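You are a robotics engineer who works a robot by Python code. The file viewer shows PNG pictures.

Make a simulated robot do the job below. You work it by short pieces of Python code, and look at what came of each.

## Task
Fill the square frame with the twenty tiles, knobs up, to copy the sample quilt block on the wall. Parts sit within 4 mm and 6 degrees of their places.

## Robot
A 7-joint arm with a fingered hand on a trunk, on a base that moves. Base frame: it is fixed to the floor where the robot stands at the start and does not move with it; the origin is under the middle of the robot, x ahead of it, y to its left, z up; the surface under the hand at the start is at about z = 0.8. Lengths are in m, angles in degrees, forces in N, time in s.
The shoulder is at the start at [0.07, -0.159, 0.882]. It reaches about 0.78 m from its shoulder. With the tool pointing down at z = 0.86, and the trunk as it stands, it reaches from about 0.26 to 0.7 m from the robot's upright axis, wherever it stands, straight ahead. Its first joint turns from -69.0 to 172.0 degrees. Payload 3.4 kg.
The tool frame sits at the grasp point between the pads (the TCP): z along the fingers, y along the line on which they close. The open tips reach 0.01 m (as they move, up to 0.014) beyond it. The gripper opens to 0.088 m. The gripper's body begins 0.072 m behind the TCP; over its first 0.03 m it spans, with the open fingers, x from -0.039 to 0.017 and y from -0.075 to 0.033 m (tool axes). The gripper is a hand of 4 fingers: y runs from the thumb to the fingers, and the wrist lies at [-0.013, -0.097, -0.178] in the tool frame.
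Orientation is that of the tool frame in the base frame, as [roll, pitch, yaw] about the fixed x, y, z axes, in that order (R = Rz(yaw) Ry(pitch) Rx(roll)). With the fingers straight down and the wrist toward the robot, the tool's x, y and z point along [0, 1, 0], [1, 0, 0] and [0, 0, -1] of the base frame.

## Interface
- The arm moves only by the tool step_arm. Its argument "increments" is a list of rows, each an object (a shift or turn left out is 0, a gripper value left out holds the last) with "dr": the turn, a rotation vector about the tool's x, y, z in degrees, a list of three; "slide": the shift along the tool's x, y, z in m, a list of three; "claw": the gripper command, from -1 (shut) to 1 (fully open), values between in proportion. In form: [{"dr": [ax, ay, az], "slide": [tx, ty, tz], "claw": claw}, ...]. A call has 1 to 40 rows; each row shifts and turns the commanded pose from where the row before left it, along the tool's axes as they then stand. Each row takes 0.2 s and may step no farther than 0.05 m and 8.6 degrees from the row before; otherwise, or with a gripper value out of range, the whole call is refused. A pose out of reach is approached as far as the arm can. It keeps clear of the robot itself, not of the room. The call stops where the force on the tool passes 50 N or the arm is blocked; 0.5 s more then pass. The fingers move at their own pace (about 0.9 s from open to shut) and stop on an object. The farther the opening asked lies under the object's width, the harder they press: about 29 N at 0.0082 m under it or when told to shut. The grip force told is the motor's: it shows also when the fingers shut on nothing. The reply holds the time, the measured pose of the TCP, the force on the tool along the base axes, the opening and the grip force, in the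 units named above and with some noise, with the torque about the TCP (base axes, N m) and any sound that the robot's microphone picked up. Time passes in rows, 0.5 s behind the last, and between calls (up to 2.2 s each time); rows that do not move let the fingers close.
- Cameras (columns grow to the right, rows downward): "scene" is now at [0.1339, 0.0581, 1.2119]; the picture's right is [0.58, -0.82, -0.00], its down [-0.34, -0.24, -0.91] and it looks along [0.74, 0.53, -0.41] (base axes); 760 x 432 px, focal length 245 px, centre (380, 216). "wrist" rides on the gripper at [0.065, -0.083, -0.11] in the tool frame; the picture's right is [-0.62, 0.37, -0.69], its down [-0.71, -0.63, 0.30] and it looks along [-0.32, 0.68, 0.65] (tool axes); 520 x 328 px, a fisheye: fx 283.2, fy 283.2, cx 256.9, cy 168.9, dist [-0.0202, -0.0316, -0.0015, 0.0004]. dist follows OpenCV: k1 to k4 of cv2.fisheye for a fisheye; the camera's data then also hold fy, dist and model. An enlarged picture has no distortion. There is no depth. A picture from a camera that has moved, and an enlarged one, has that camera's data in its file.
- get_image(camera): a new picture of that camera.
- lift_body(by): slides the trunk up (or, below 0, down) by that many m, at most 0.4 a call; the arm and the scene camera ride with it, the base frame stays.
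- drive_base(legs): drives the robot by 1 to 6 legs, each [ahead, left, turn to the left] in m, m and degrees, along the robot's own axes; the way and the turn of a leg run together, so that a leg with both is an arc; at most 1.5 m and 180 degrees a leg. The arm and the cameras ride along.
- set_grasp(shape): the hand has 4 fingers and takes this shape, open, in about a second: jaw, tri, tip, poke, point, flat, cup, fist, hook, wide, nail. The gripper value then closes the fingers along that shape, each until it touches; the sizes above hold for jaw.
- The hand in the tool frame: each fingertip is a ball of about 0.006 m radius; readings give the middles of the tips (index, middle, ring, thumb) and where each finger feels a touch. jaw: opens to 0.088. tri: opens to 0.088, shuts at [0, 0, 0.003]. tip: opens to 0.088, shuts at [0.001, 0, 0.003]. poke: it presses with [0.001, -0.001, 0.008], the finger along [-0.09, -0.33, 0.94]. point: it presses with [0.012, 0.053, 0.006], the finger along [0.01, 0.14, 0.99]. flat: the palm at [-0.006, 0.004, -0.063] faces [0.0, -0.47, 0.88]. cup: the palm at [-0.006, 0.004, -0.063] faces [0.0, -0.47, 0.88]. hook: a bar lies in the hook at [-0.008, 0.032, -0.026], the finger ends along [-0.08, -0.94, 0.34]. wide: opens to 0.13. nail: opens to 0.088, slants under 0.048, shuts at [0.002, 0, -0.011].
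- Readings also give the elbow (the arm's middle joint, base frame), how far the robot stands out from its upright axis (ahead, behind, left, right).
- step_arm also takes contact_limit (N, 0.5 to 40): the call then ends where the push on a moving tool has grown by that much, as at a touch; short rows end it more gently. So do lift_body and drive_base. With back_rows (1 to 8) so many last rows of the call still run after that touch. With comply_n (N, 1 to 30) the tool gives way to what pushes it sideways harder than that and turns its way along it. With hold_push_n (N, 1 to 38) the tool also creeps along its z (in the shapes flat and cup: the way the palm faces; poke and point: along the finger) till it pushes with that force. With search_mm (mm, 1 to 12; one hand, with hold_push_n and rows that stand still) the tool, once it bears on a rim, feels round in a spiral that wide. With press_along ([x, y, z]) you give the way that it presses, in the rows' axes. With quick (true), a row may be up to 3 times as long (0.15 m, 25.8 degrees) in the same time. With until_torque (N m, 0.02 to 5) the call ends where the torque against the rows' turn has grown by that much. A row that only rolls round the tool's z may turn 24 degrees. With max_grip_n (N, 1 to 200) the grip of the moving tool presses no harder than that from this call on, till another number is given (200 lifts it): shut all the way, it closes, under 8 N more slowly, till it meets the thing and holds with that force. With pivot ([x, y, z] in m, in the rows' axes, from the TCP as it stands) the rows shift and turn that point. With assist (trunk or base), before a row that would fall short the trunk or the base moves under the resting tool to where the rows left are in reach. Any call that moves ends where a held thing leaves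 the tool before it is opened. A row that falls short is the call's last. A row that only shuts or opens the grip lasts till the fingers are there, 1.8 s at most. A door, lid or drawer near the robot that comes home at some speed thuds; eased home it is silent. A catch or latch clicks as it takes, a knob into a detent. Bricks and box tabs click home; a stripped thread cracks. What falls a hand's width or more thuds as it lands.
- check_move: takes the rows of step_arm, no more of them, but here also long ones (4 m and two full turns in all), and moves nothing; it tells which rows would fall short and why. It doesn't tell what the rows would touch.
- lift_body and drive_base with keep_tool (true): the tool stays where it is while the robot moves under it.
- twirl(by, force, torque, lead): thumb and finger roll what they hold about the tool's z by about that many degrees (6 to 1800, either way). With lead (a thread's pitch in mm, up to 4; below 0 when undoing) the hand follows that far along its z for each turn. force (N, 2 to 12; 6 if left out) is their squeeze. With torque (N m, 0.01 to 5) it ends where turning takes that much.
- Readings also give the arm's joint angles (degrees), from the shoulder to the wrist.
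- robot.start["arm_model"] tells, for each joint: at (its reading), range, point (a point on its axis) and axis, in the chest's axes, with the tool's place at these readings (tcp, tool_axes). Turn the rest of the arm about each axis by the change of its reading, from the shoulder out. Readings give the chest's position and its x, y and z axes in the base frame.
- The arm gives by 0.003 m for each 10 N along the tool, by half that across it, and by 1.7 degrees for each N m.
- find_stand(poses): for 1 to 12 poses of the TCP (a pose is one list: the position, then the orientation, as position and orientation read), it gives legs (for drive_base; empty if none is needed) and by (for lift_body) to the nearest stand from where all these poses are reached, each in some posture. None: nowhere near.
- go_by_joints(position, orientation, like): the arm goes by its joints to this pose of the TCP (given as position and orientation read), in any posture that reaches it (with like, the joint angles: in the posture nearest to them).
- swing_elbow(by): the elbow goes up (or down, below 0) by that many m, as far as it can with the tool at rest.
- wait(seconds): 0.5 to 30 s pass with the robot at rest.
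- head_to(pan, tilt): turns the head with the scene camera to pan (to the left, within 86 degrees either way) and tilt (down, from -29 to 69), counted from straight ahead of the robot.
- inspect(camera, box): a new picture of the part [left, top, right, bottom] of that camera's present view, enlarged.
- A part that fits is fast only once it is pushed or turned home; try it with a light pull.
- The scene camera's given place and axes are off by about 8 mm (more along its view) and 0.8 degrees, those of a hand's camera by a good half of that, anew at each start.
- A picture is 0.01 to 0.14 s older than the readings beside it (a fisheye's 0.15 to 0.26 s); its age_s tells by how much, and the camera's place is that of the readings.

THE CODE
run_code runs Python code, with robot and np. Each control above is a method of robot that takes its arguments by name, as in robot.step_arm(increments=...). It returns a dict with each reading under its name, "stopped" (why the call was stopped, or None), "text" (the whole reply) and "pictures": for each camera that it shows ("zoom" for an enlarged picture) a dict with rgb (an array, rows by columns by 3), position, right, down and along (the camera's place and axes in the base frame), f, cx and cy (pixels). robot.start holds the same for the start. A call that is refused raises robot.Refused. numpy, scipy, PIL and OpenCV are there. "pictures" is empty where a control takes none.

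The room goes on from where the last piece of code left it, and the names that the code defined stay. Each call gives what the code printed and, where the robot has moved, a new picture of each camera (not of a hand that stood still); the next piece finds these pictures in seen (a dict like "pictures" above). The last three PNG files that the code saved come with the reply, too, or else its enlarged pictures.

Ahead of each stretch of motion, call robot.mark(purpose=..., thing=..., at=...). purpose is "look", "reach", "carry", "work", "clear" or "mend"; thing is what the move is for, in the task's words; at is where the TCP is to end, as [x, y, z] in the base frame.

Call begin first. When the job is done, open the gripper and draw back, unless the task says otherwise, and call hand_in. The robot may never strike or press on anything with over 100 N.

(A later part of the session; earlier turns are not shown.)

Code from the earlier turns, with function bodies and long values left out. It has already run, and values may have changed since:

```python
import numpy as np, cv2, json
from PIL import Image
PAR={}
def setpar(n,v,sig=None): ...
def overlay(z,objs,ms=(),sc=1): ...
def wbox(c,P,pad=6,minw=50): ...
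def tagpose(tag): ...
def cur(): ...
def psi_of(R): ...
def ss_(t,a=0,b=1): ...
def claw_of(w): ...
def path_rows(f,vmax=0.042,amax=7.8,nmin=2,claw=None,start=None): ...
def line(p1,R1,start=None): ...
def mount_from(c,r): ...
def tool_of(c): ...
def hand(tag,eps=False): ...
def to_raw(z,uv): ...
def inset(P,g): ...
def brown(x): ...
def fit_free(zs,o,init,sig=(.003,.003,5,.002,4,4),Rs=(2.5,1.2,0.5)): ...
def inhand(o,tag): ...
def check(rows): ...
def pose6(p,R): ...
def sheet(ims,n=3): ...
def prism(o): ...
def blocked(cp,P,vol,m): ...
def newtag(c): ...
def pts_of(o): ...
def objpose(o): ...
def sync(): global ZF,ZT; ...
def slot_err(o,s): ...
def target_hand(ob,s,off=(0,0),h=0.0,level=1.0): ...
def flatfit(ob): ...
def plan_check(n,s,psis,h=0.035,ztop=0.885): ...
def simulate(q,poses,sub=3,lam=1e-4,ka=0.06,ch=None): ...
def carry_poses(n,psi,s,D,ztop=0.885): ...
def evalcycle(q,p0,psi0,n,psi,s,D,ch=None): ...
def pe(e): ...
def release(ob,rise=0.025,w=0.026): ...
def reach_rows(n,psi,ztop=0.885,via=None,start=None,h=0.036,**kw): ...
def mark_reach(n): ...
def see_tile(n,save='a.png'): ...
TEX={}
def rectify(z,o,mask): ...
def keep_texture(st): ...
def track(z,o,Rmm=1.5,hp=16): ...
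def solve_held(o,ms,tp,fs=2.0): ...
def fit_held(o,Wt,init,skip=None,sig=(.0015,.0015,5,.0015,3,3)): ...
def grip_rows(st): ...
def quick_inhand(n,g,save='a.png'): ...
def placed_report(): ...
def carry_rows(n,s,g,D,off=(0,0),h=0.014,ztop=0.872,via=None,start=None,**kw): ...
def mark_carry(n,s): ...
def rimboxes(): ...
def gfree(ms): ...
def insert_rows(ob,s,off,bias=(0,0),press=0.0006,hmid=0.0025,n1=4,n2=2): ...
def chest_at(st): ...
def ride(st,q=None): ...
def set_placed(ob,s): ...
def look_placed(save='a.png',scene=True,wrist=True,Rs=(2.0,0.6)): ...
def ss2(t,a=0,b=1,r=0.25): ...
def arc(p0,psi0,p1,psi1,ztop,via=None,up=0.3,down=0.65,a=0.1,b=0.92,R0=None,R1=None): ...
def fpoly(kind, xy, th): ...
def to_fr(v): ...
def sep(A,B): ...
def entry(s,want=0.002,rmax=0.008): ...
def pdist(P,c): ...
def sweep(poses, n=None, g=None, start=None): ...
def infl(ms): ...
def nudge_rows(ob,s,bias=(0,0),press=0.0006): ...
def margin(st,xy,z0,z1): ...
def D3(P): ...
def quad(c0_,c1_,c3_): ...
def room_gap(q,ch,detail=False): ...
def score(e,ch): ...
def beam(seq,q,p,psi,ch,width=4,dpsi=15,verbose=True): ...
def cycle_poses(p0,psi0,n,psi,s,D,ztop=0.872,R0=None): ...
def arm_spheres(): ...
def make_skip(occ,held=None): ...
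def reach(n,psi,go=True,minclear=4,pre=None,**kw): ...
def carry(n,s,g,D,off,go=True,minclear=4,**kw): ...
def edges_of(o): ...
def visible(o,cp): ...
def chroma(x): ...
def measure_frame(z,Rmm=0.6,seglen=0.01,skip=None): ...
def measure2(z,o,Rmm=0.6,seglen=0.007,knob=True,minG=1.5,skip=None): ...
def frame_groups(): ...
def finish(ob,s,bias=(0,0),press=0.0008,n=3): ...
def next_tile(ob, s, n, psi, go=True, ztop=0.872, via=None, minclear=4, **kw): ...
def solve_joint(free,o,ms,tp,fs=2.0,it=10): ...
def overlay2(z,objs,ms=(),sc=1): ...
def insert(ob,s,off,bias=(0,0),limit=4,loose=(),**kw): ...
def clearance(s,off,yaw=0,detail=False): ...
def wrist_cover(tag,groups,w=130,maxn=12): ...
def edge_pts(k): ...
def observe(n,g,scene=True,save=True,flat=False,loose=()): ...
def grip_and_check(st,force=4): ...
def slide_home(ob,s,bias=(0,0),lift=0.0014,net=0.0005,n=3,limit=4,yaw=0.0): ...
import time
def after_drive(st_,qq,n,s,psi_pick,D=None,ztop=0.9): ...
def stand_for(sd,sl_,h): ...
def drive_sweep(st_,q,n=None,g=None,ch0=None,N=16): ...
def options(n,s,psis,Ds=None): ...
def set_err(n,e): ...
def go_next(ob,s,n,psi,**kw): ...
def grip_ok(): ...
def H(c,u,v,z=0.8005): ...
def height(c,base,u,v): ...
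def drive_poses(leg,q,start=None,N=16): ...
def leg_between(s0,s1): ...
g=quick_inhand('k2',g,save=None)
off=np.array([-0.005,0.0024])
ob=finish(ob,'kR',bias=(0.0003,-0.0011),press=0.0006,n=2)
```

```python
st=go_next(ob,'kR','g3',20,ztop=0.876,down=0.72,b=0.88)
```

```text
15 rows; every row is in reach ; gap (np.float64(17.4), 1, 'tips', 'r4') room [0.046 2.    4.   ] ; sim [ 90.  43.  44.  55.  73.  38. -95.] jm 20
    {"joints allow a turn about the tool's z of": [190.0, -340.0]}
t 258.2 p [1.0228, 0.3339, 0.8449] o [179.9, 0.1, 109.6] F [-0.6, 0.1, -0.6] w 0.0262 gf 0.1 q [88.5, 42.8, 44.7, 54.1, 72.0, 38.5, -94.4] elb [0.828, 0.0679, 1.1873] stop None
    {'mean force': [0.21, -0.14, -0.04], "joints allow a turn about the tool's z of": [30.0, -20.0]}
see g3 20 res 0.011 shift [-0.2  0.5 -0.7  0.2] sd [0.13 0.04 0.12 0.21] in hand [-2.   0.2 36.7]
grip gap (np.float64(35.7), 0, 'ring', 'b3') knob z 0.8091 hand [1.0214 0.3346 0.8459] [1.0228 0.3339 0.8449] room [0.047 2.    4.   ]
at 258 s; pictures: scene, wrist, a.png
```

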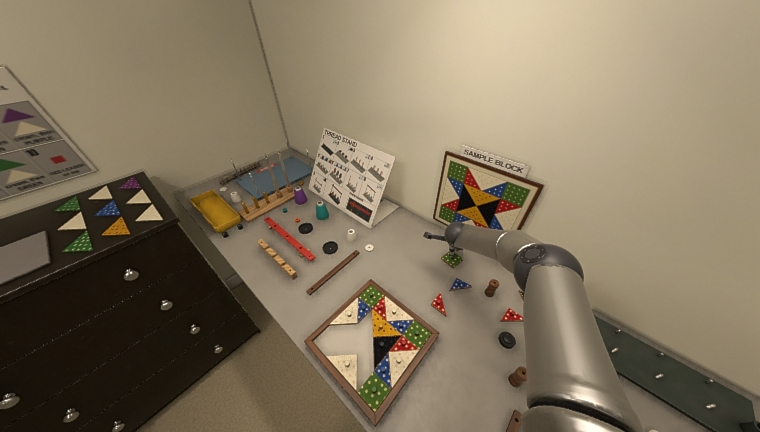

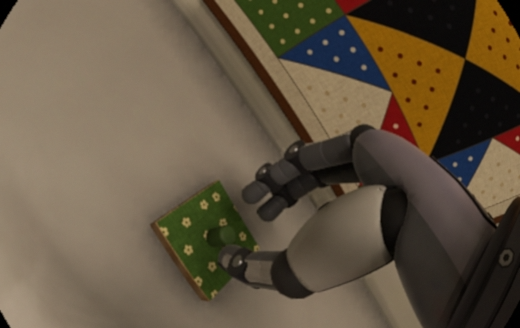

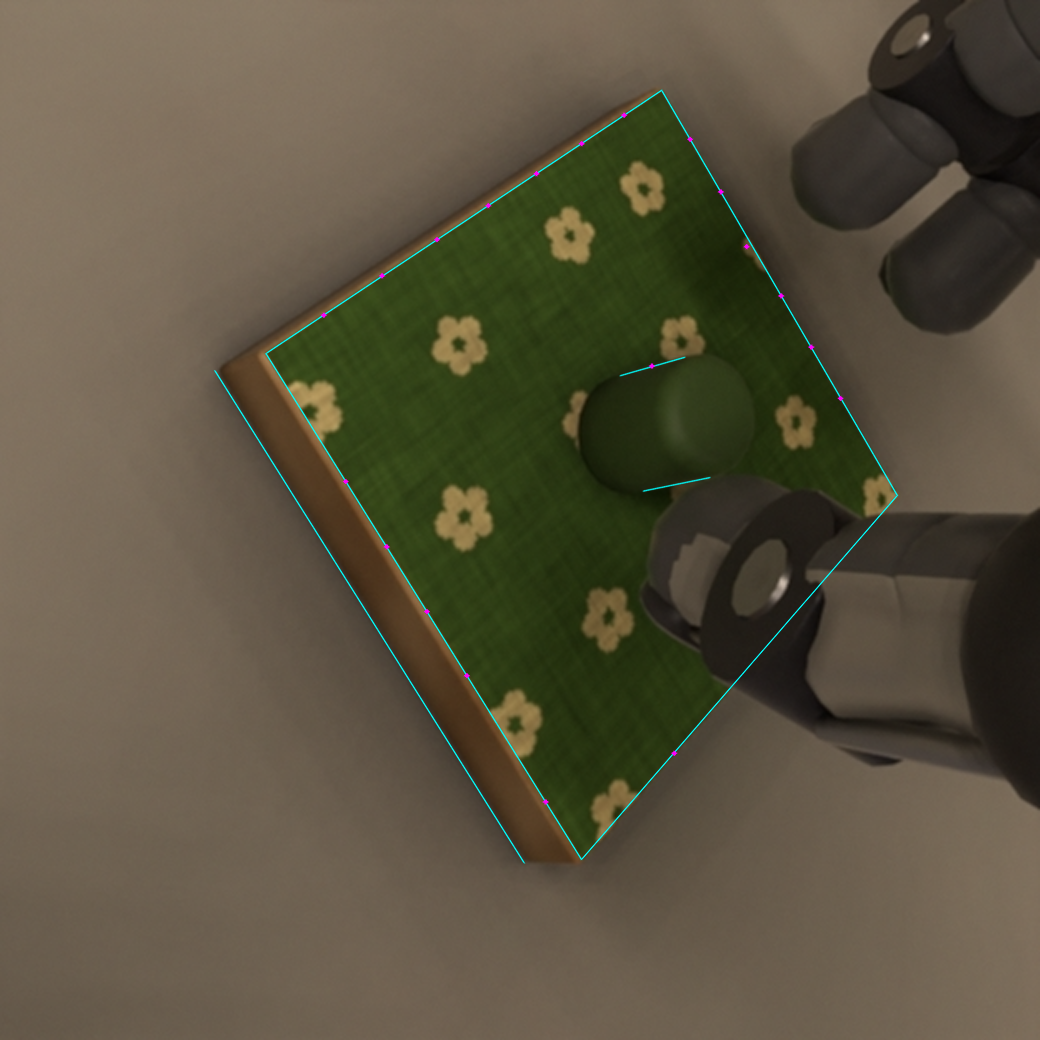

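```python
lp=look_placed(save='b.png',scene=True,wrist=False); print({k:(v[:3]*1e3).round(1).tolist()+np.degrees(v[3:]).round(2).tolist() for k,v in list(PAR.items())[-3:] if k.startswith('e:')})
g=grip_and_check(st)
off=entry('gBL',0.002)
if grip_ok(): ob=carry('g3','gBL',g,9,off,ztop=0.878,up=0.2,down=0.78,b=0.88,a=0.08)
```

```text
rR[1.0, -1.0, 0.4] bL[-0.6, -0.6, -0.2] wR[-0.0, 0.1, 0.3] gTR[0.0, 0.4, -0.0] gTL[-0.0, -0.2, 0.1] wT[0.6, -0.5, 0.0] bT[-0.2, 0.1, -0.3] rT[0.6, -1.5, 1.3] yT[0.9, -1.7, -0.1] wL[-0.7, 0.1, -0.3] gBR[-0.6, -0.8, -0.2] bR[-0.8, -0.8, 0.6] wB[-1.1, -0.0, 0.0] kR[-1.1, -0.7, -0.4]
   pts 0 76 {'rR': 60, 'bL': 46, 'wR': 33, 'gTR': 26, 'gTL': 48, 'wT': 45, 'bT': 21, 'rT': 47, 'yT': 48, 'wL': 39, 'gBR': 24, 'bR': 32, 'wB': 22, 'kR': 53}
{'e:w133': [0.0, 0.0, 0.0, 0.0, 0.0, 0.0], 'e:s134': [0.0, 0.0, -0.0, 0.0, -0.01, -0.01]}
t 261.0 p [1.0226, 0.3338, 0.8202] o [179.8, -0.1, 110.2] F [-0.9, 0.4, -0.6] w 0.0048 gf 2.7 q [84.0, 40.6, 44.8, 49.6, 72.5, 35.3, -93.9] elb [0.8221, 0.0757, 1.1709] stop None
    {'mean force': [-0.15, 0.05, 0.07], 'touch': [[0.0037, 0.0029, 0.0045], [-0.0055, 0.0048, 0.0043], None, [-0.0002, -0.0058, 0.0021]], "joints allow a turn about the tool's z of": [30.0, -20.0]}
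in hand [-1.1 -0.7 11.2] turn vs expected [-1.1  0.1  0.1] pts 11 5 res 0.36 sd [0.14 0.1  0.21 0.65 0.62 1.04]
entry gBL [ 0.5 -1. ] {'wall': 1.4, 'wL': 1.4, 'wB': 1.7} home {'wall': 0.9, 'wL': 1.1, 'wB': 2.0}
20 rows; every row is in reach ; gap (np.float64(19.1), 9, 'tile', 'w2') room [0.045 2.    4.   ] ; sim [ 89.   3.  56.  96.  60.  85. -36.] jm 26
t 265.7 p [0.5321, 0.3486, 0.8489] o [-179.8, -0.1, 118.1] F [0.5, 0.5, -0.7] w 0.0056 gf 2.2 q [88.8, 3.1, 56.8, 95.5, 59.6, 85.3, -36.4] elb [0.6785, 0.1922, 1.1877] stop None
    {'mean force': [0.11, -0.09, -0.17], 'touch': [[0.0045, 0.0036, 0.0045], [-0.0053, 0.0036, 0.0039], None, [-0.0006, -0.0064, 0.0017]], "joints allow a turn about the tool's z of": [250.0, -260.0]}
obs g3@w136 frame 16 0 laid 63 unseen ['bL', 'gTR', 'gTL', 'wT', 'bT', 'rT', 'yT', 'gBR', 'bR'] e [0.7 0.4 0.7] | tile 7 15 0 res 0.4 shift [ 0.   0.  -0.   0.6 -0.   0.1] sd [0.21 0.21 0.15 0.52 0.45 0.89]
   in hand [-0.2 -0.5  9.5] turned [-2.   1.7 -0.1]
slot error [-0.33  2.69 -0.43 16.75  3.07 -1.58]
rR[0.8, -1.0, 0.2] bL[-0.6, -0.6, -0.2] wR[-0.0, 0.2, 0.3] gTR[0.0, 0.4, -0.0] gTL[0.2, -0.3, 0.1] wT[0.6, -0.5, 0.0] bT[-0.2, 0.1, -0.3] rT[0.6, -1.5, 1.3] yT[0.9, -1.7, -0.1] wL[-0.7, 0.1, -0.4] gBR[-0.6, -0.8, -0.2] bR[-0.8, -0.8, 0.6] wB[-0.8, -0.1, -0.1] kR[-0.5, -1.4, 0.3]
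at 266 s; pictures: scene, wrist, b.png, a.png
```

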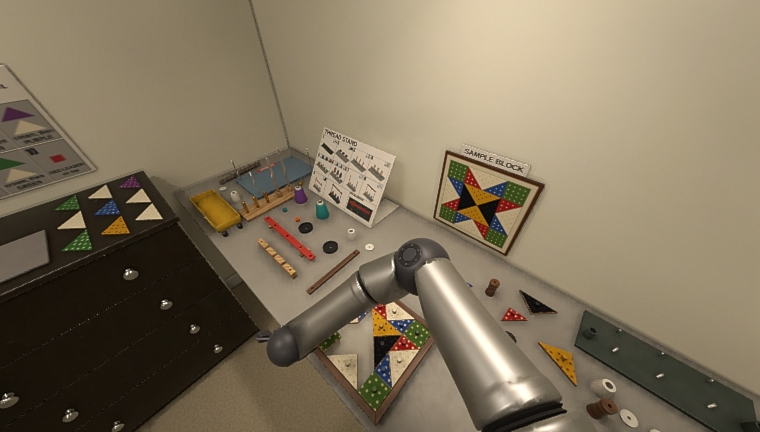

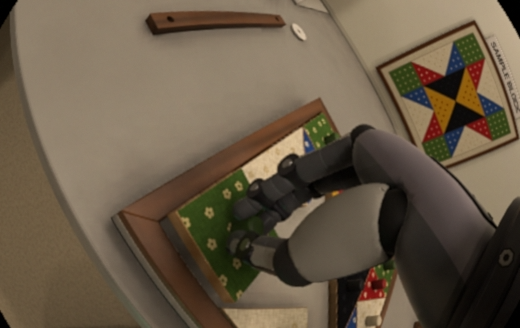

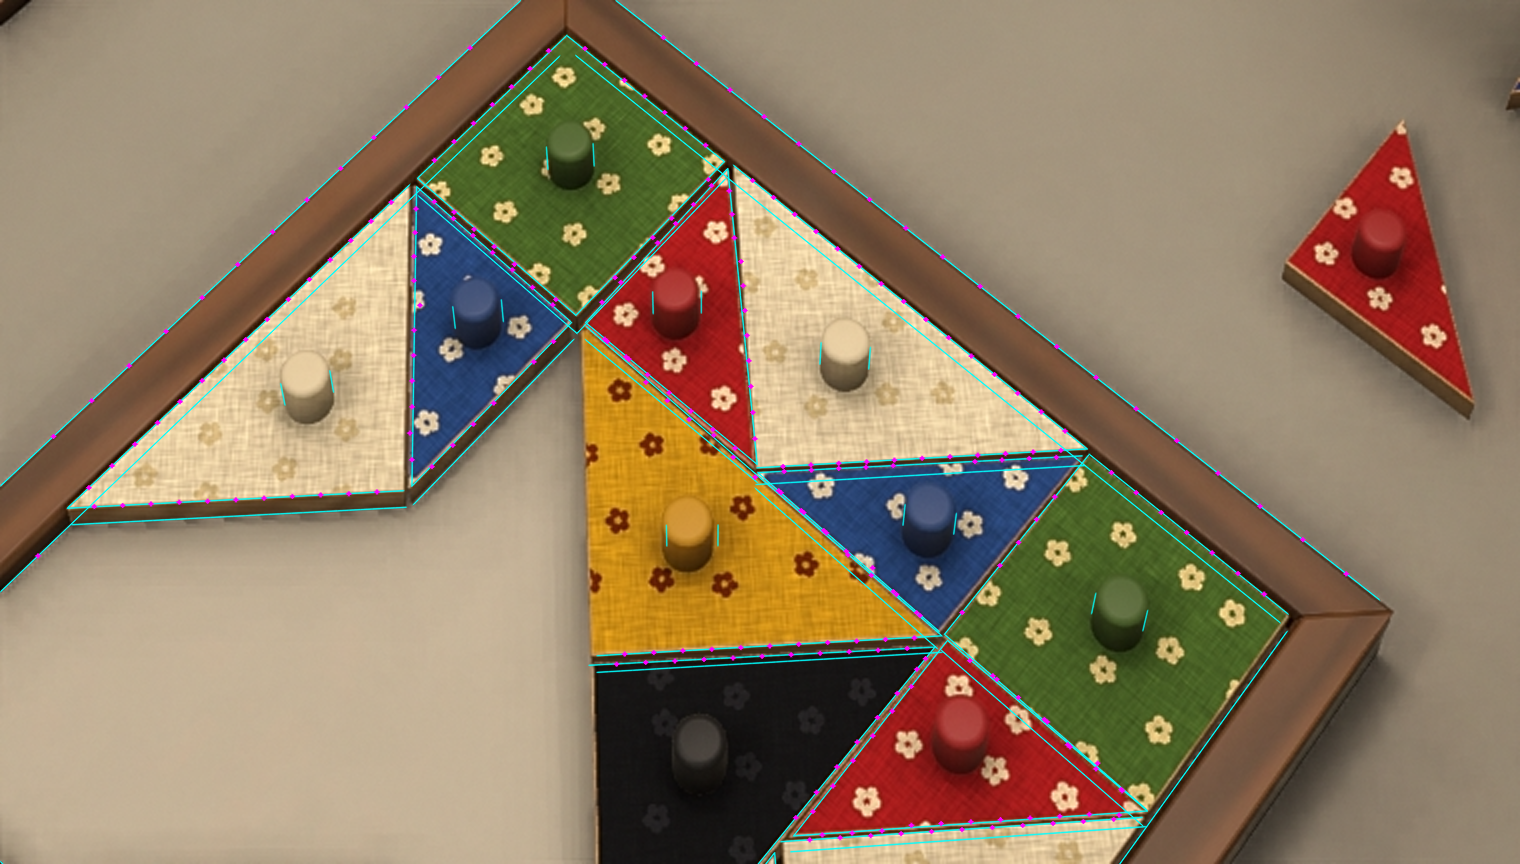

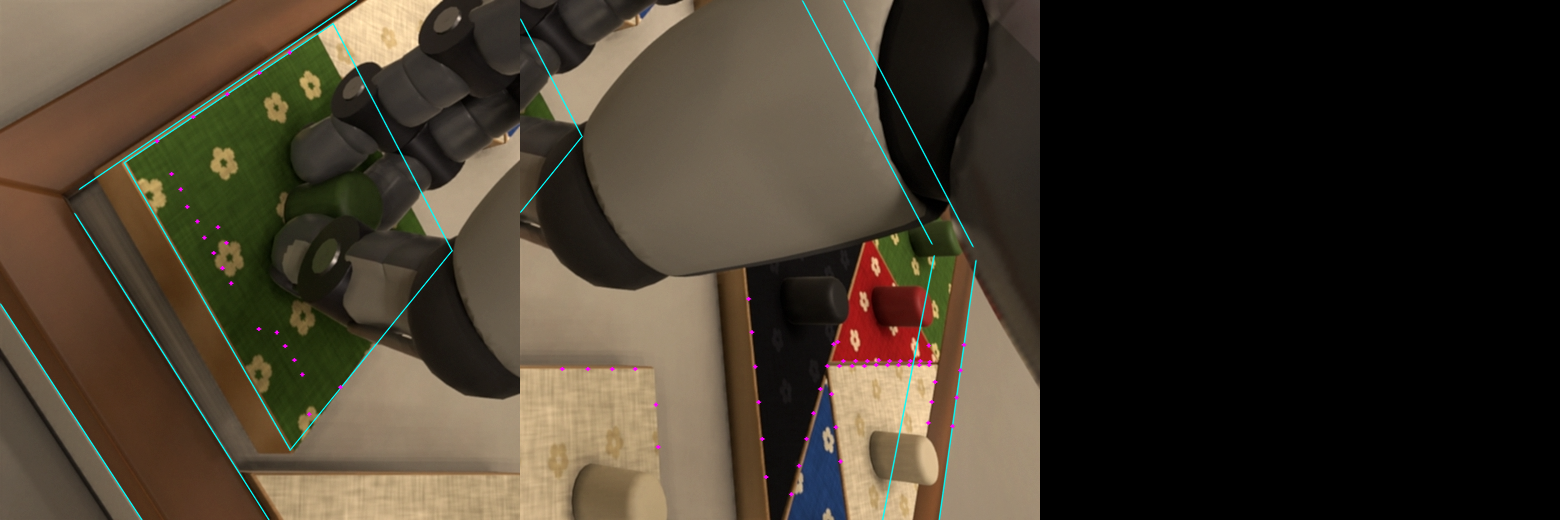

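```python
z=ob['Wt'][0]; Image.fromarray(overlay(z,[ob['o']],ob['ms']+ob['tp'],2)).save('a.png')
```

```text
at 266 s; pictures: a.png
```

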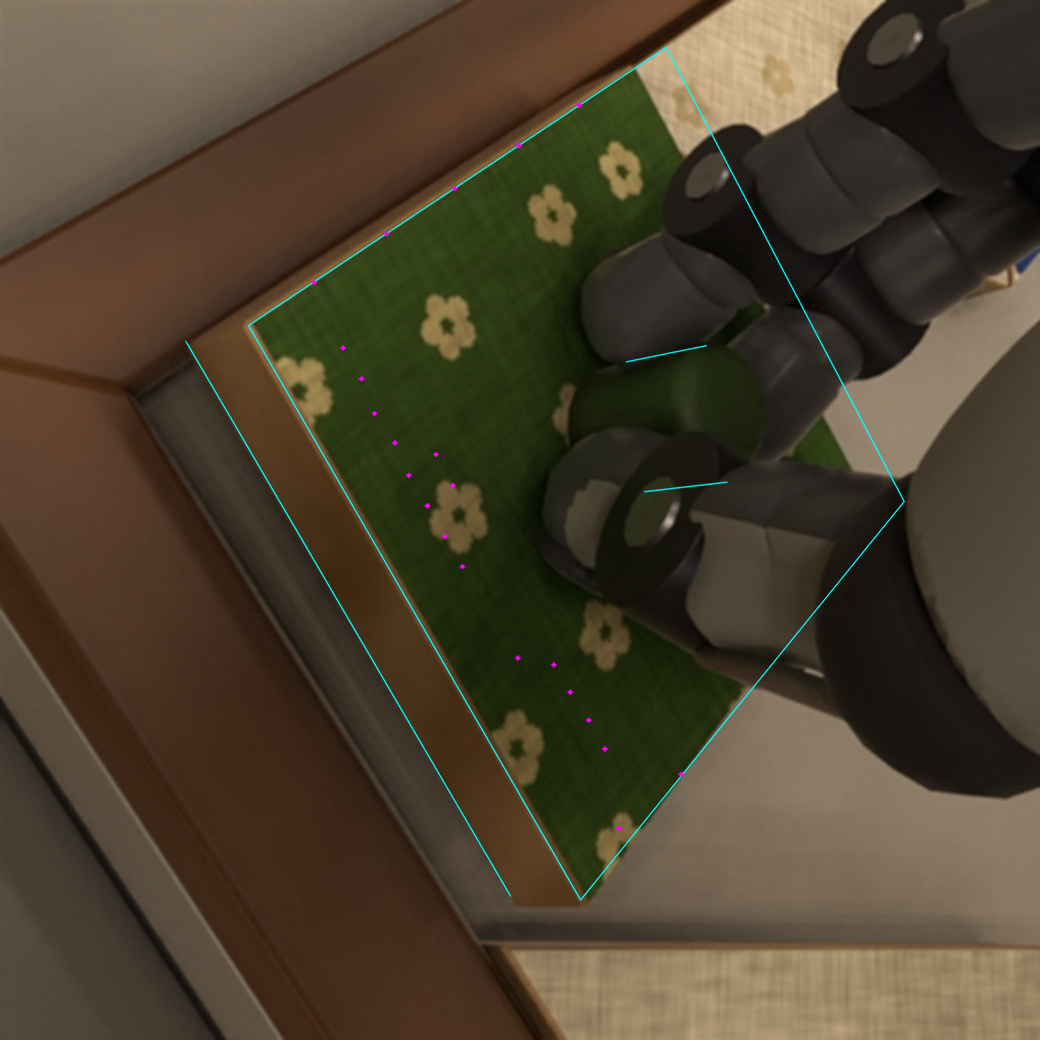

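```python
_fit_held0=fit_held if '_fit_held0' not in globals() else _fit_held0
def fit_held(o,Wt,init,skip=None,sig=(.0015,.0015,5,.0015,3,3)):
    rng=np.random.default_rng(0); best=None; init=np.array(init,float)
    for k in range(14):
        i2=init+(0 if k==0 else rng.normal(size=6)*np.array([.001,.001,2.5,min(sig[3],.001),min(sig[4],2),min(sig[5],2)]))
        setpar('o:'+o,init,sig); PAR['o:'+o][:]=i2
        try:
            for R,fs in (((3,40),) if k%2==0 else ())+((1.5,10),(1.0,5),(0.6,2),(0.5,2)):
                ms=[m for z in Wt for m in measure2(z,o,R,skip=skip) if m['e'][0]=='f']; tp=track(Wt[0],o,R) if R<3 and o.split('@')[0] in TEX else []
                res,sd=solve_held(o,ms,tp,fs)
        except Exception as e: continue
        sc=len(ms)*2+len(tp)
        if best is None or sc>best[0]: best=(sc,PAR['o:'+o].copy(),ms,tp,res,sd)
        if sc>=90 or (k>=3 and best[0]>=60): break
    PAR['o:'+o][:]=best[1]; return best[2:]
t0=time.time()
g=(np.array([-0.0013,-0.0005,0.012]),g[1])
g=quick_inhand('g3',g,save='b.png')
ob=observe('g3',g); print('slot error',slot_err(ob['o'],'gBL')); placed_report(); print(time.time()-t0)
```

```text
in hand [-0.7 -0.3 12. ] turn vs expected [3.7 2.1 0.5] pts 14 80 res 0.16 sd [0.03 0.01 0.02 0.03 0.04 0.05]
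obs g3@w139 frame 16 0 laid 64 unseen ['bL', 'gTR', 'gTL', 'wT', 'bT', 'rT', 'yT', 'gBR', 'bR'] e [0.7 0.5 1. ] | tile 14 79 0 res 0.19 shift [-0.1  0.  -0.   0.3  0.   0. ] sd [0.15 0.2  0.06 0.23 0.05 0.08]
   in hand [-0.7 -0.3 12. ] turned [-0. -0.  0.]
slot error [-0.05  2.35 -1.02 14.37  0.66  3.7 ]
rR[0.8, -1.0, 0.2] bL[-0.6, -0.6, -0.2] wR[0.0, 0.2, 0.3] gTR[0.0, 0.4, -0.0] gTL[0.3, -0.4, 0.1] wT[0.6, -0.5, 0.0] bT[-0.2, 0.1, -0.3] rT[0.6, -1.5, 1.3] yT[0.9, -1.7, -0.1] wL[-0.7, 0.2, -0.4] gBR[-0.6, -0.8, -0.2] bR[-0.8, -0.8, 0.6] wB[-0.8, -0.2, -0.1] kR[-0.4, -1.5, 0.3]
19.903698205947876
at 266 s; pictures: b.png, a.png
```

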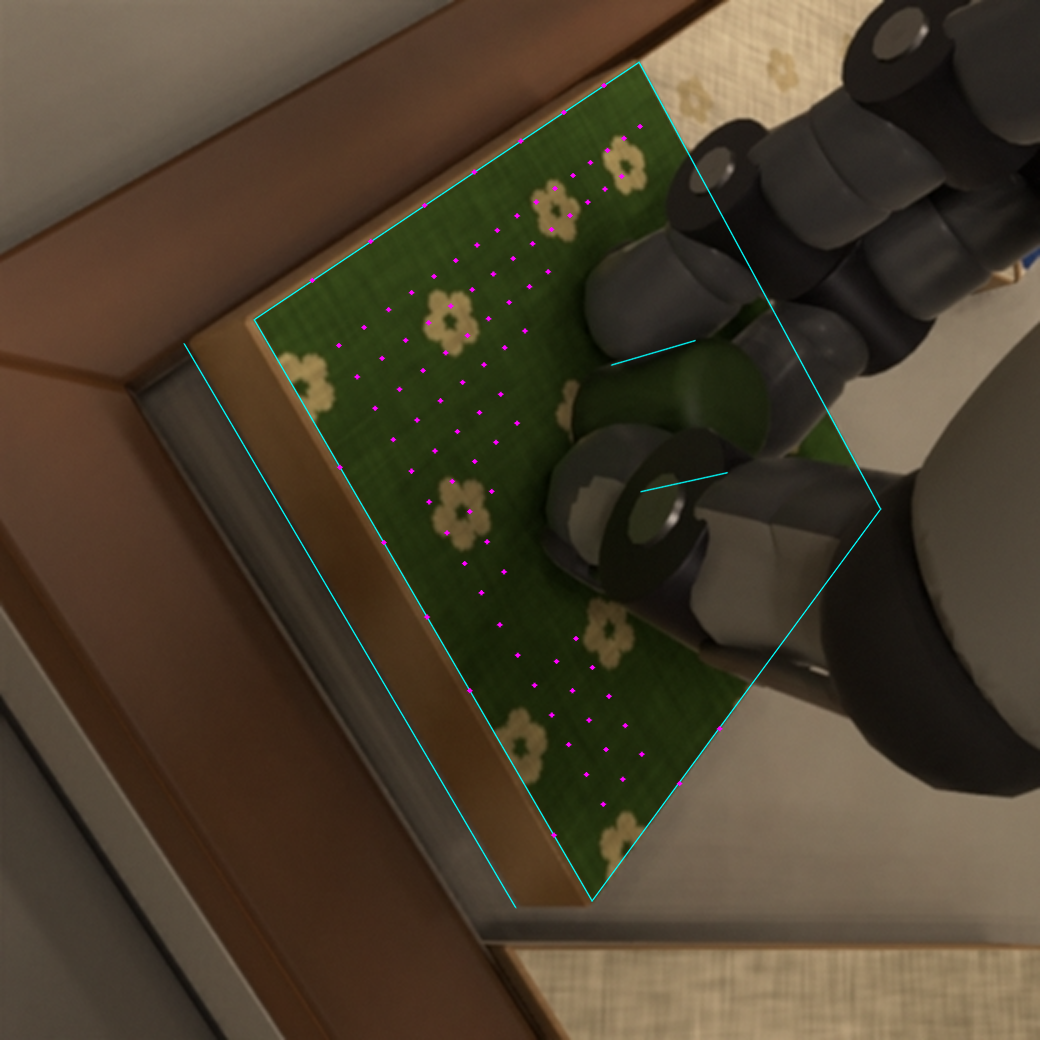

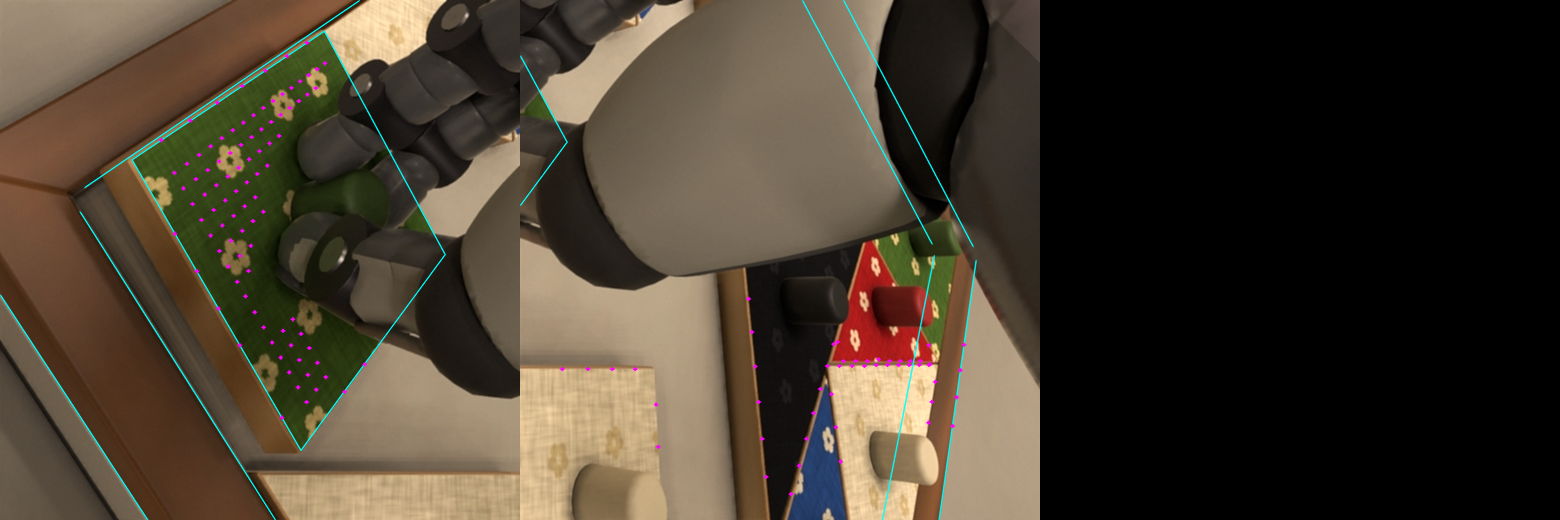

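```python
ims=[overlay2(z,['frame'],ob['fm']+ob['pm']) for z in ob['Wf']]; print(len(ims))
S=np.zeros((1040,1560,3),np.uint8)
for i,im in enumerate(ims[:6]): S[(i//3)*520:(i//3+1)*520,(i%3)*520:(i%3+1)*520]=im[:520,:520]
Image.fromarray(S).save('a.png')
```

```text
4
at 266 s; pictures: a.png
```

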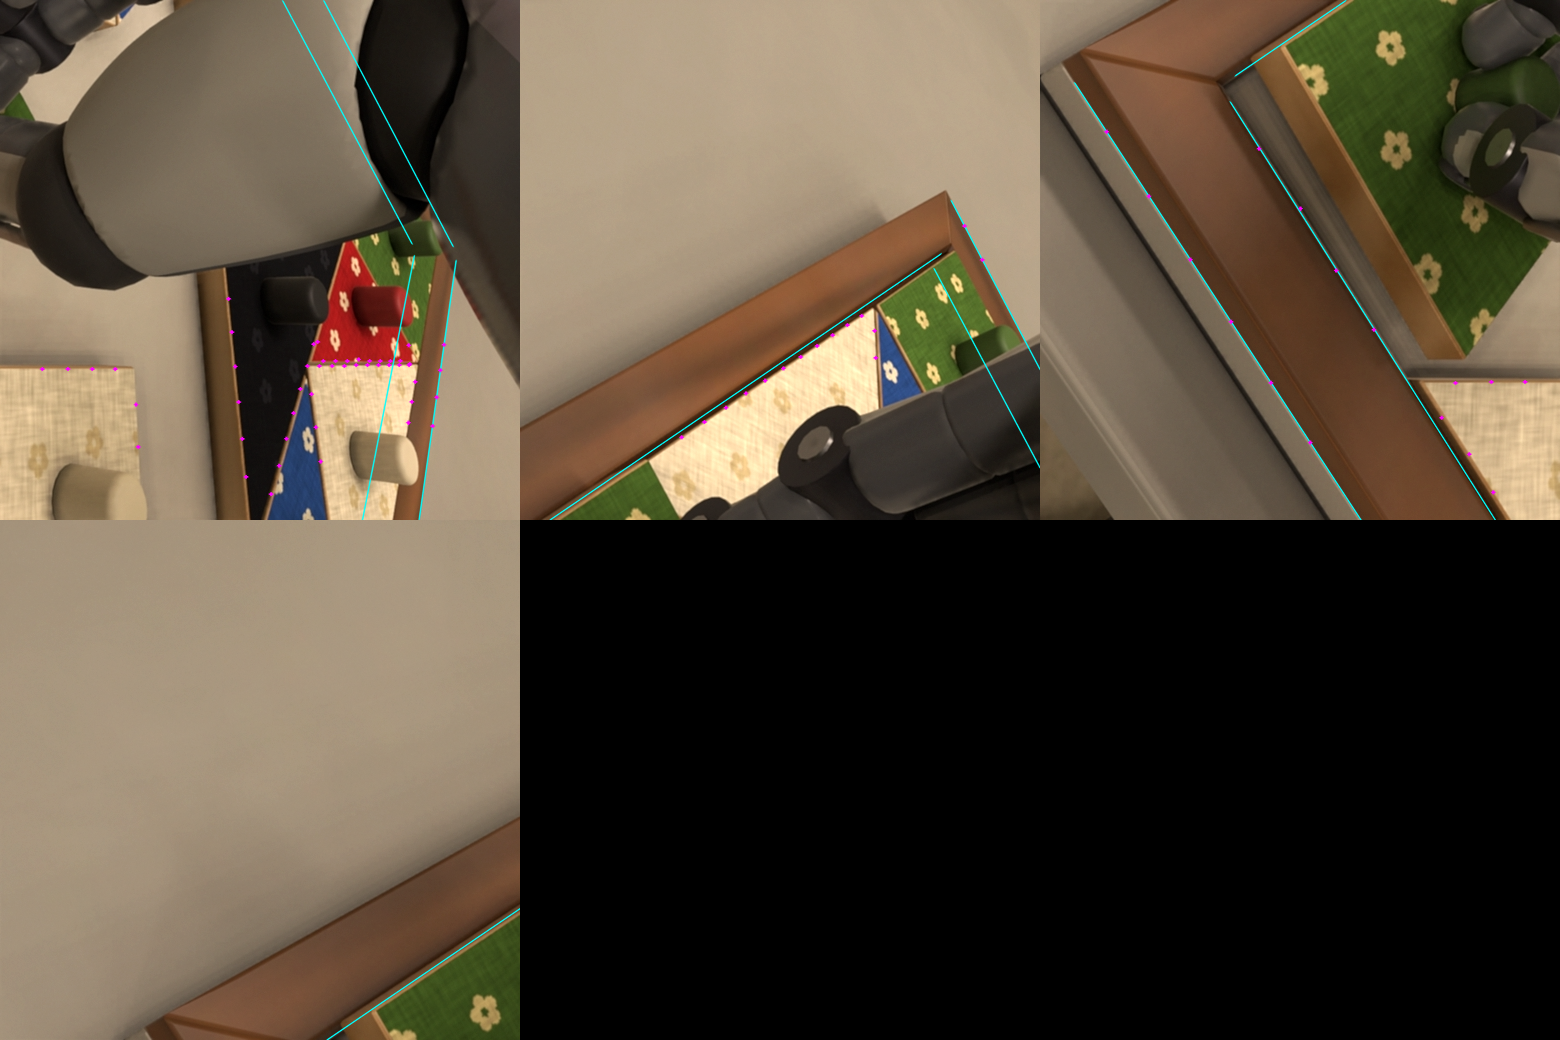

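```python
bias=np.array([-0.0004,0.0005]); off=np.array([0.0005,-0.0011])-bias
ob=insert(ob,'gBL',off,bias=bias,n1=5,n2=2,limit=4,hmid=0.003)
```

```text
entry {'wall': 1.4, 'wL': 1.6, 'wB': 1.4} home {'wall': 0.4, 'wL': 1.6, 'wB': 2.4}
t 267.9 p [0.5327, 0.3437, 0.8344] o [177.0, 2.2, 119.1] F [0.6, -0.2, -0.5] w 0.0056 gf 2.9 q [87.1, -0.2, 54.4, 92.8, 58.9, 87.1, -36.4] elb [0.6649, 0.1987, 1.1781] stop None
    {'mean force': [0.07, -0.16, 0.09], 'touch': [[0.0043, 0.0037, 0.0038], [-0.0055, 0.0044, 0.0026], None, [-0.0002, -0.0059, 0.0035]], "joints allow a turn about the tool's z of": [250.0, -260.0]}
obs g3@w141 frame 36 0 laid 66 unseen ['bL', 'gTR', 'gTL', 'wT', 'bT', 'rT', 'yT', 'gBR', 'bR'] e [-0.8  0.2  1.1] | tile 14 81 0 res 0.23 shift [-0.2  0.2  0.   0.4 -0.   0.1] sd [0.15 0.08 0.05 0.18 0.05 0.07]
   in hand [-0.7 -0.4 12. ] turned [ 0.1  0.  -0. ]
slot error (free fit) [ 0.33 -1.87  0.02  0.52  0.09 -0.24]
rR[0.8, -1.0, 0.1] bL[-0.6, -0.6, -0.2] wR[0.0, 0.2, 0.2] gTR[0.0, 0.4, -0.0] gTL[0.6, -0.2, 0.1] wT[0.6, -0.5, 0.0] bT[-0.2, 0.1, -0.3] rT[0.6, -1.5, 1.3] yT[0.9, -1.7, -0.1] wL[-0.5, 0.4, -0.3] gBR[-0.6, -0.8, -0.2] bR[-0.8, -0.8, 0.6] wB[-0.7, -0.1, -0.0] kR[-0.3, -1.4, 0.3]
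at 268 s; pictures: scene, wrist, a.png
```

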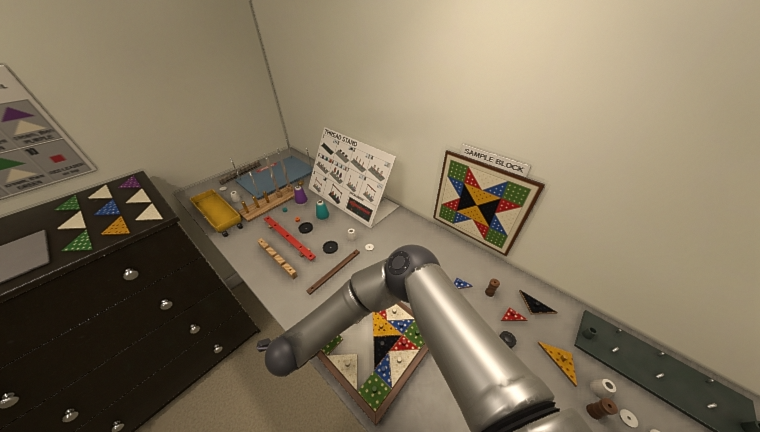

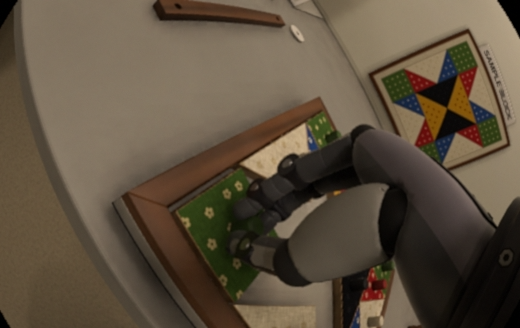

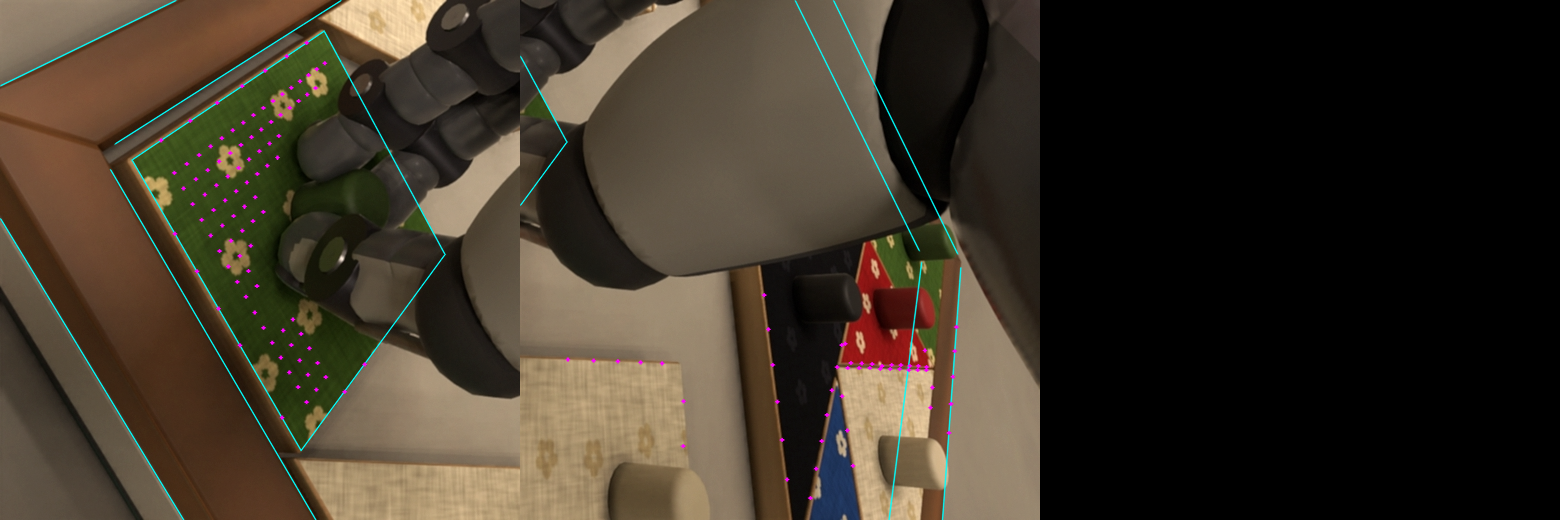

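```python
ob=finish(ob,'gBL',bias=(-0.0006,0.0009),press=0.0005,n=2)
options('r2','rL',range(-50,30,15))
```

```text
t 269.0 p [0.5306, 0.3476, 0.8329] o [177.5, 2.4, 119.0] F [0.7, -2.0, 1.3] w 0.0057 gf 3.2 q [86.8, -0.6, 54.7, 91.6, 59.4, 86.6, -37.5] elb [0.66, 0.1974, 1.1773] stop None
    {'mean force': [0.82, -1.21, 0.83], 'touch': [[0.004, 0.0042, 0.0029], [-0.005, 0.0044, 0.0031], None, [-0.001, -0.0063, 0.0021]], "joints allow a turn about the tool's z of": [250.0, -260.0]}
obs g3@w143 frame 12 0 laid 74 unseen ['bL', 'gTR', 'wT', 'bT', 'rT', 'yT', 'gBR', 'bR'] e [-0.5  0.   0.5] | tile 14 80 0 res 0.19 shift [ 0.  -0.1  0.   0.   0.  -0. ] sd [0.17 0.19 0.06 0.2  0.05 0.07]
   in hand [-1.  -0.4 11.7] turned [-0.2  0.2  0.1]
slot error (free fit) [-0.79  0.71 -0.03  0.14 -0.02 -0.  ]
rR[0.8, -1.0, 0.1] bL[-0.6, -0.6, -0.2] wR[0.1, 0.3, 0.2] gTR[0.0, 0.4, -0.0] gTL[0.6, -0.2, 0.1] wT[0.6, -0.5, 0.0] bT[-0.2, 0.1, -0.3] rT[0.6, -1.5, 1.3] yT[0.9, -1.7, -0.1] wL[-0.4, 0.3, -0.3] gBR[-0.6, -0.8, -0.2] bR[-0.8, -0.8, 0.6] wB[-0.7, -0.2, 0.0] kR[-0.2, -1.4, 0.2]
3.6 gap 145 body 197 step 6 ['58.8', '0', 'palm', 'w2'] r2 rL psi -50 D 91 jm 22 28 q4 [ 79. 108.] err 0 trav 324 [86, 41, 55, 79, 80, 87, -18] [91, 13, 51, 103, 49, 76, -44]
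3.2 gap 145 body 197 step 6 ['50.3', '0', 'ring', 'b3'] r2 rL psi -35 D 91 jm 25 32 q4 [ 87. 113.] err 0 trav 316 [89, 43, 51, 87, 72, 83, -24] [93, 16, 49, 107, 40, 68, -53]
3.2 gap 144 body 197 step 6 ['46.6', '0', 'ring', 'b3'] r2 rL psi -20 D 91 jm 25 37 q4 [ 94. 117.] err 0 trav 317 [92, 45, 46, 94, 64, 78, -30] [95, 20, 46, 110, 33, 58, -62]
3.4 gap 143 body 197 step 7 ['49.8', '0', 'ring', 'b3'] r2 rL psi -5 D 91 jm 25 43 q4 [ 95. 120.] err 0 trav 339 [95, 48, 42, 100, 54, 72, -37] [97, 23, 43, 110, 27, 47, -71]
3.8 gap 141 body 197 step 7 ['50.4', '0', 'ring', 'b3'] r2 rL psi 10 D 91 jm 25 48 q4 [ 95. 121.] err 0 trav 377 [98, 51, 37, 105, 45, 66, -44] [99, 25, 40, 109, 22, 34, -80]
4.3 gap 138 body 197 step 7 ['43.7', '0', 'ring', 'b3'] r2 rL psi 25 D 91 jm 25 48 q4 [ 95. 121.] err 0 trav 426 [101, 54, 32, 108, 35, 58, -51] [101, 25, 37, 106, 19, 20, -89]
at 269 s; pictures: scene, wrist, a.png
```

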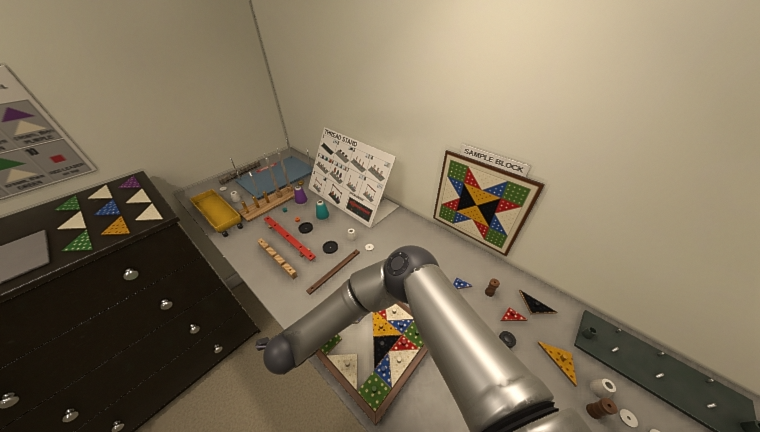

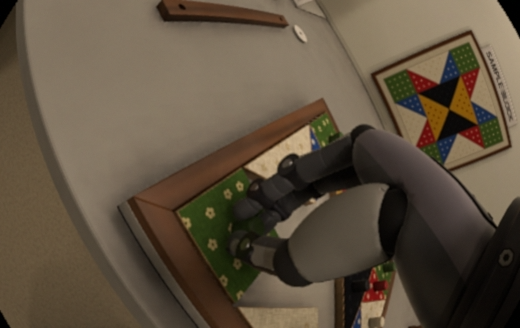

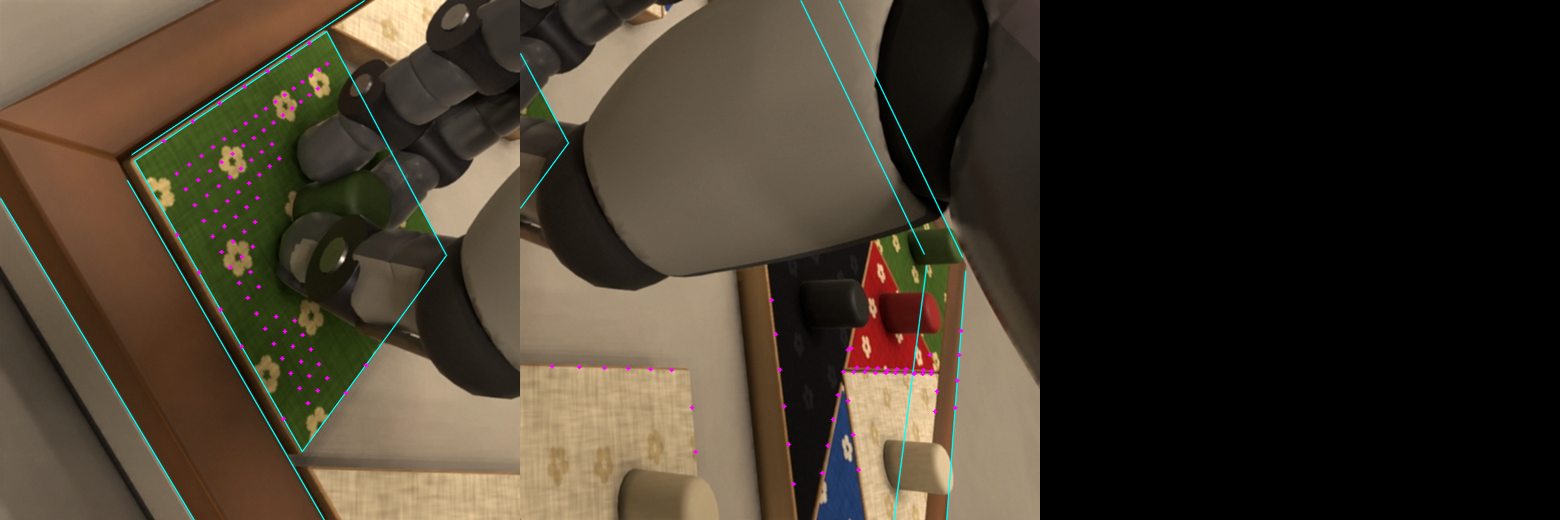

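```python
st=go_next(ob,'gBL','r2',-15,ztop=0.872,down=0.7,b=0.88)
```

```text
13 rows; every row is in reach ; gap (np.float64(22.9), 2, 'tips', 'w1') room [ 0.145  1.    16.   ] ; sim [ 96.  48.  45.  99.  62.  79. -34.] jm 22
    {"joints allow a turn about the tool's z of": [250.0, -260.0]}
t 274.4 p [0.8556, 0.2457, 0.8454] o [-180.0, -0.1, 75.1] F [0.5, 1.0, 0.2] w 0.0247 gf 0.1 q [96.9, 47.8, 44.6, 99.2, 61.7, 78.4, -33.9] elb [0.8391, 0.0458, 1.2143] stop None
    {'mean force': [0.03, -0.19, -0.18], "joints allow a turn about the tool's z of": [240.0, -260.0]}
see r2 16 res 0.017 shift [ 0.3  1.6  0.1 -0.4] sd [0.13 0.17 0.16 0.3 ] in hand [-3.2 -1.  36.6]
grip gap (np.float64(46.1), 0, 'ring', 'b3') knob z 0.8086 hand [0.8554 0.2465 0.8452] [0.8556 0.2457 0.8454] room [ 0.145  1.    16.   ]
at 274 s; pictures: scene, wrist, a.png
```

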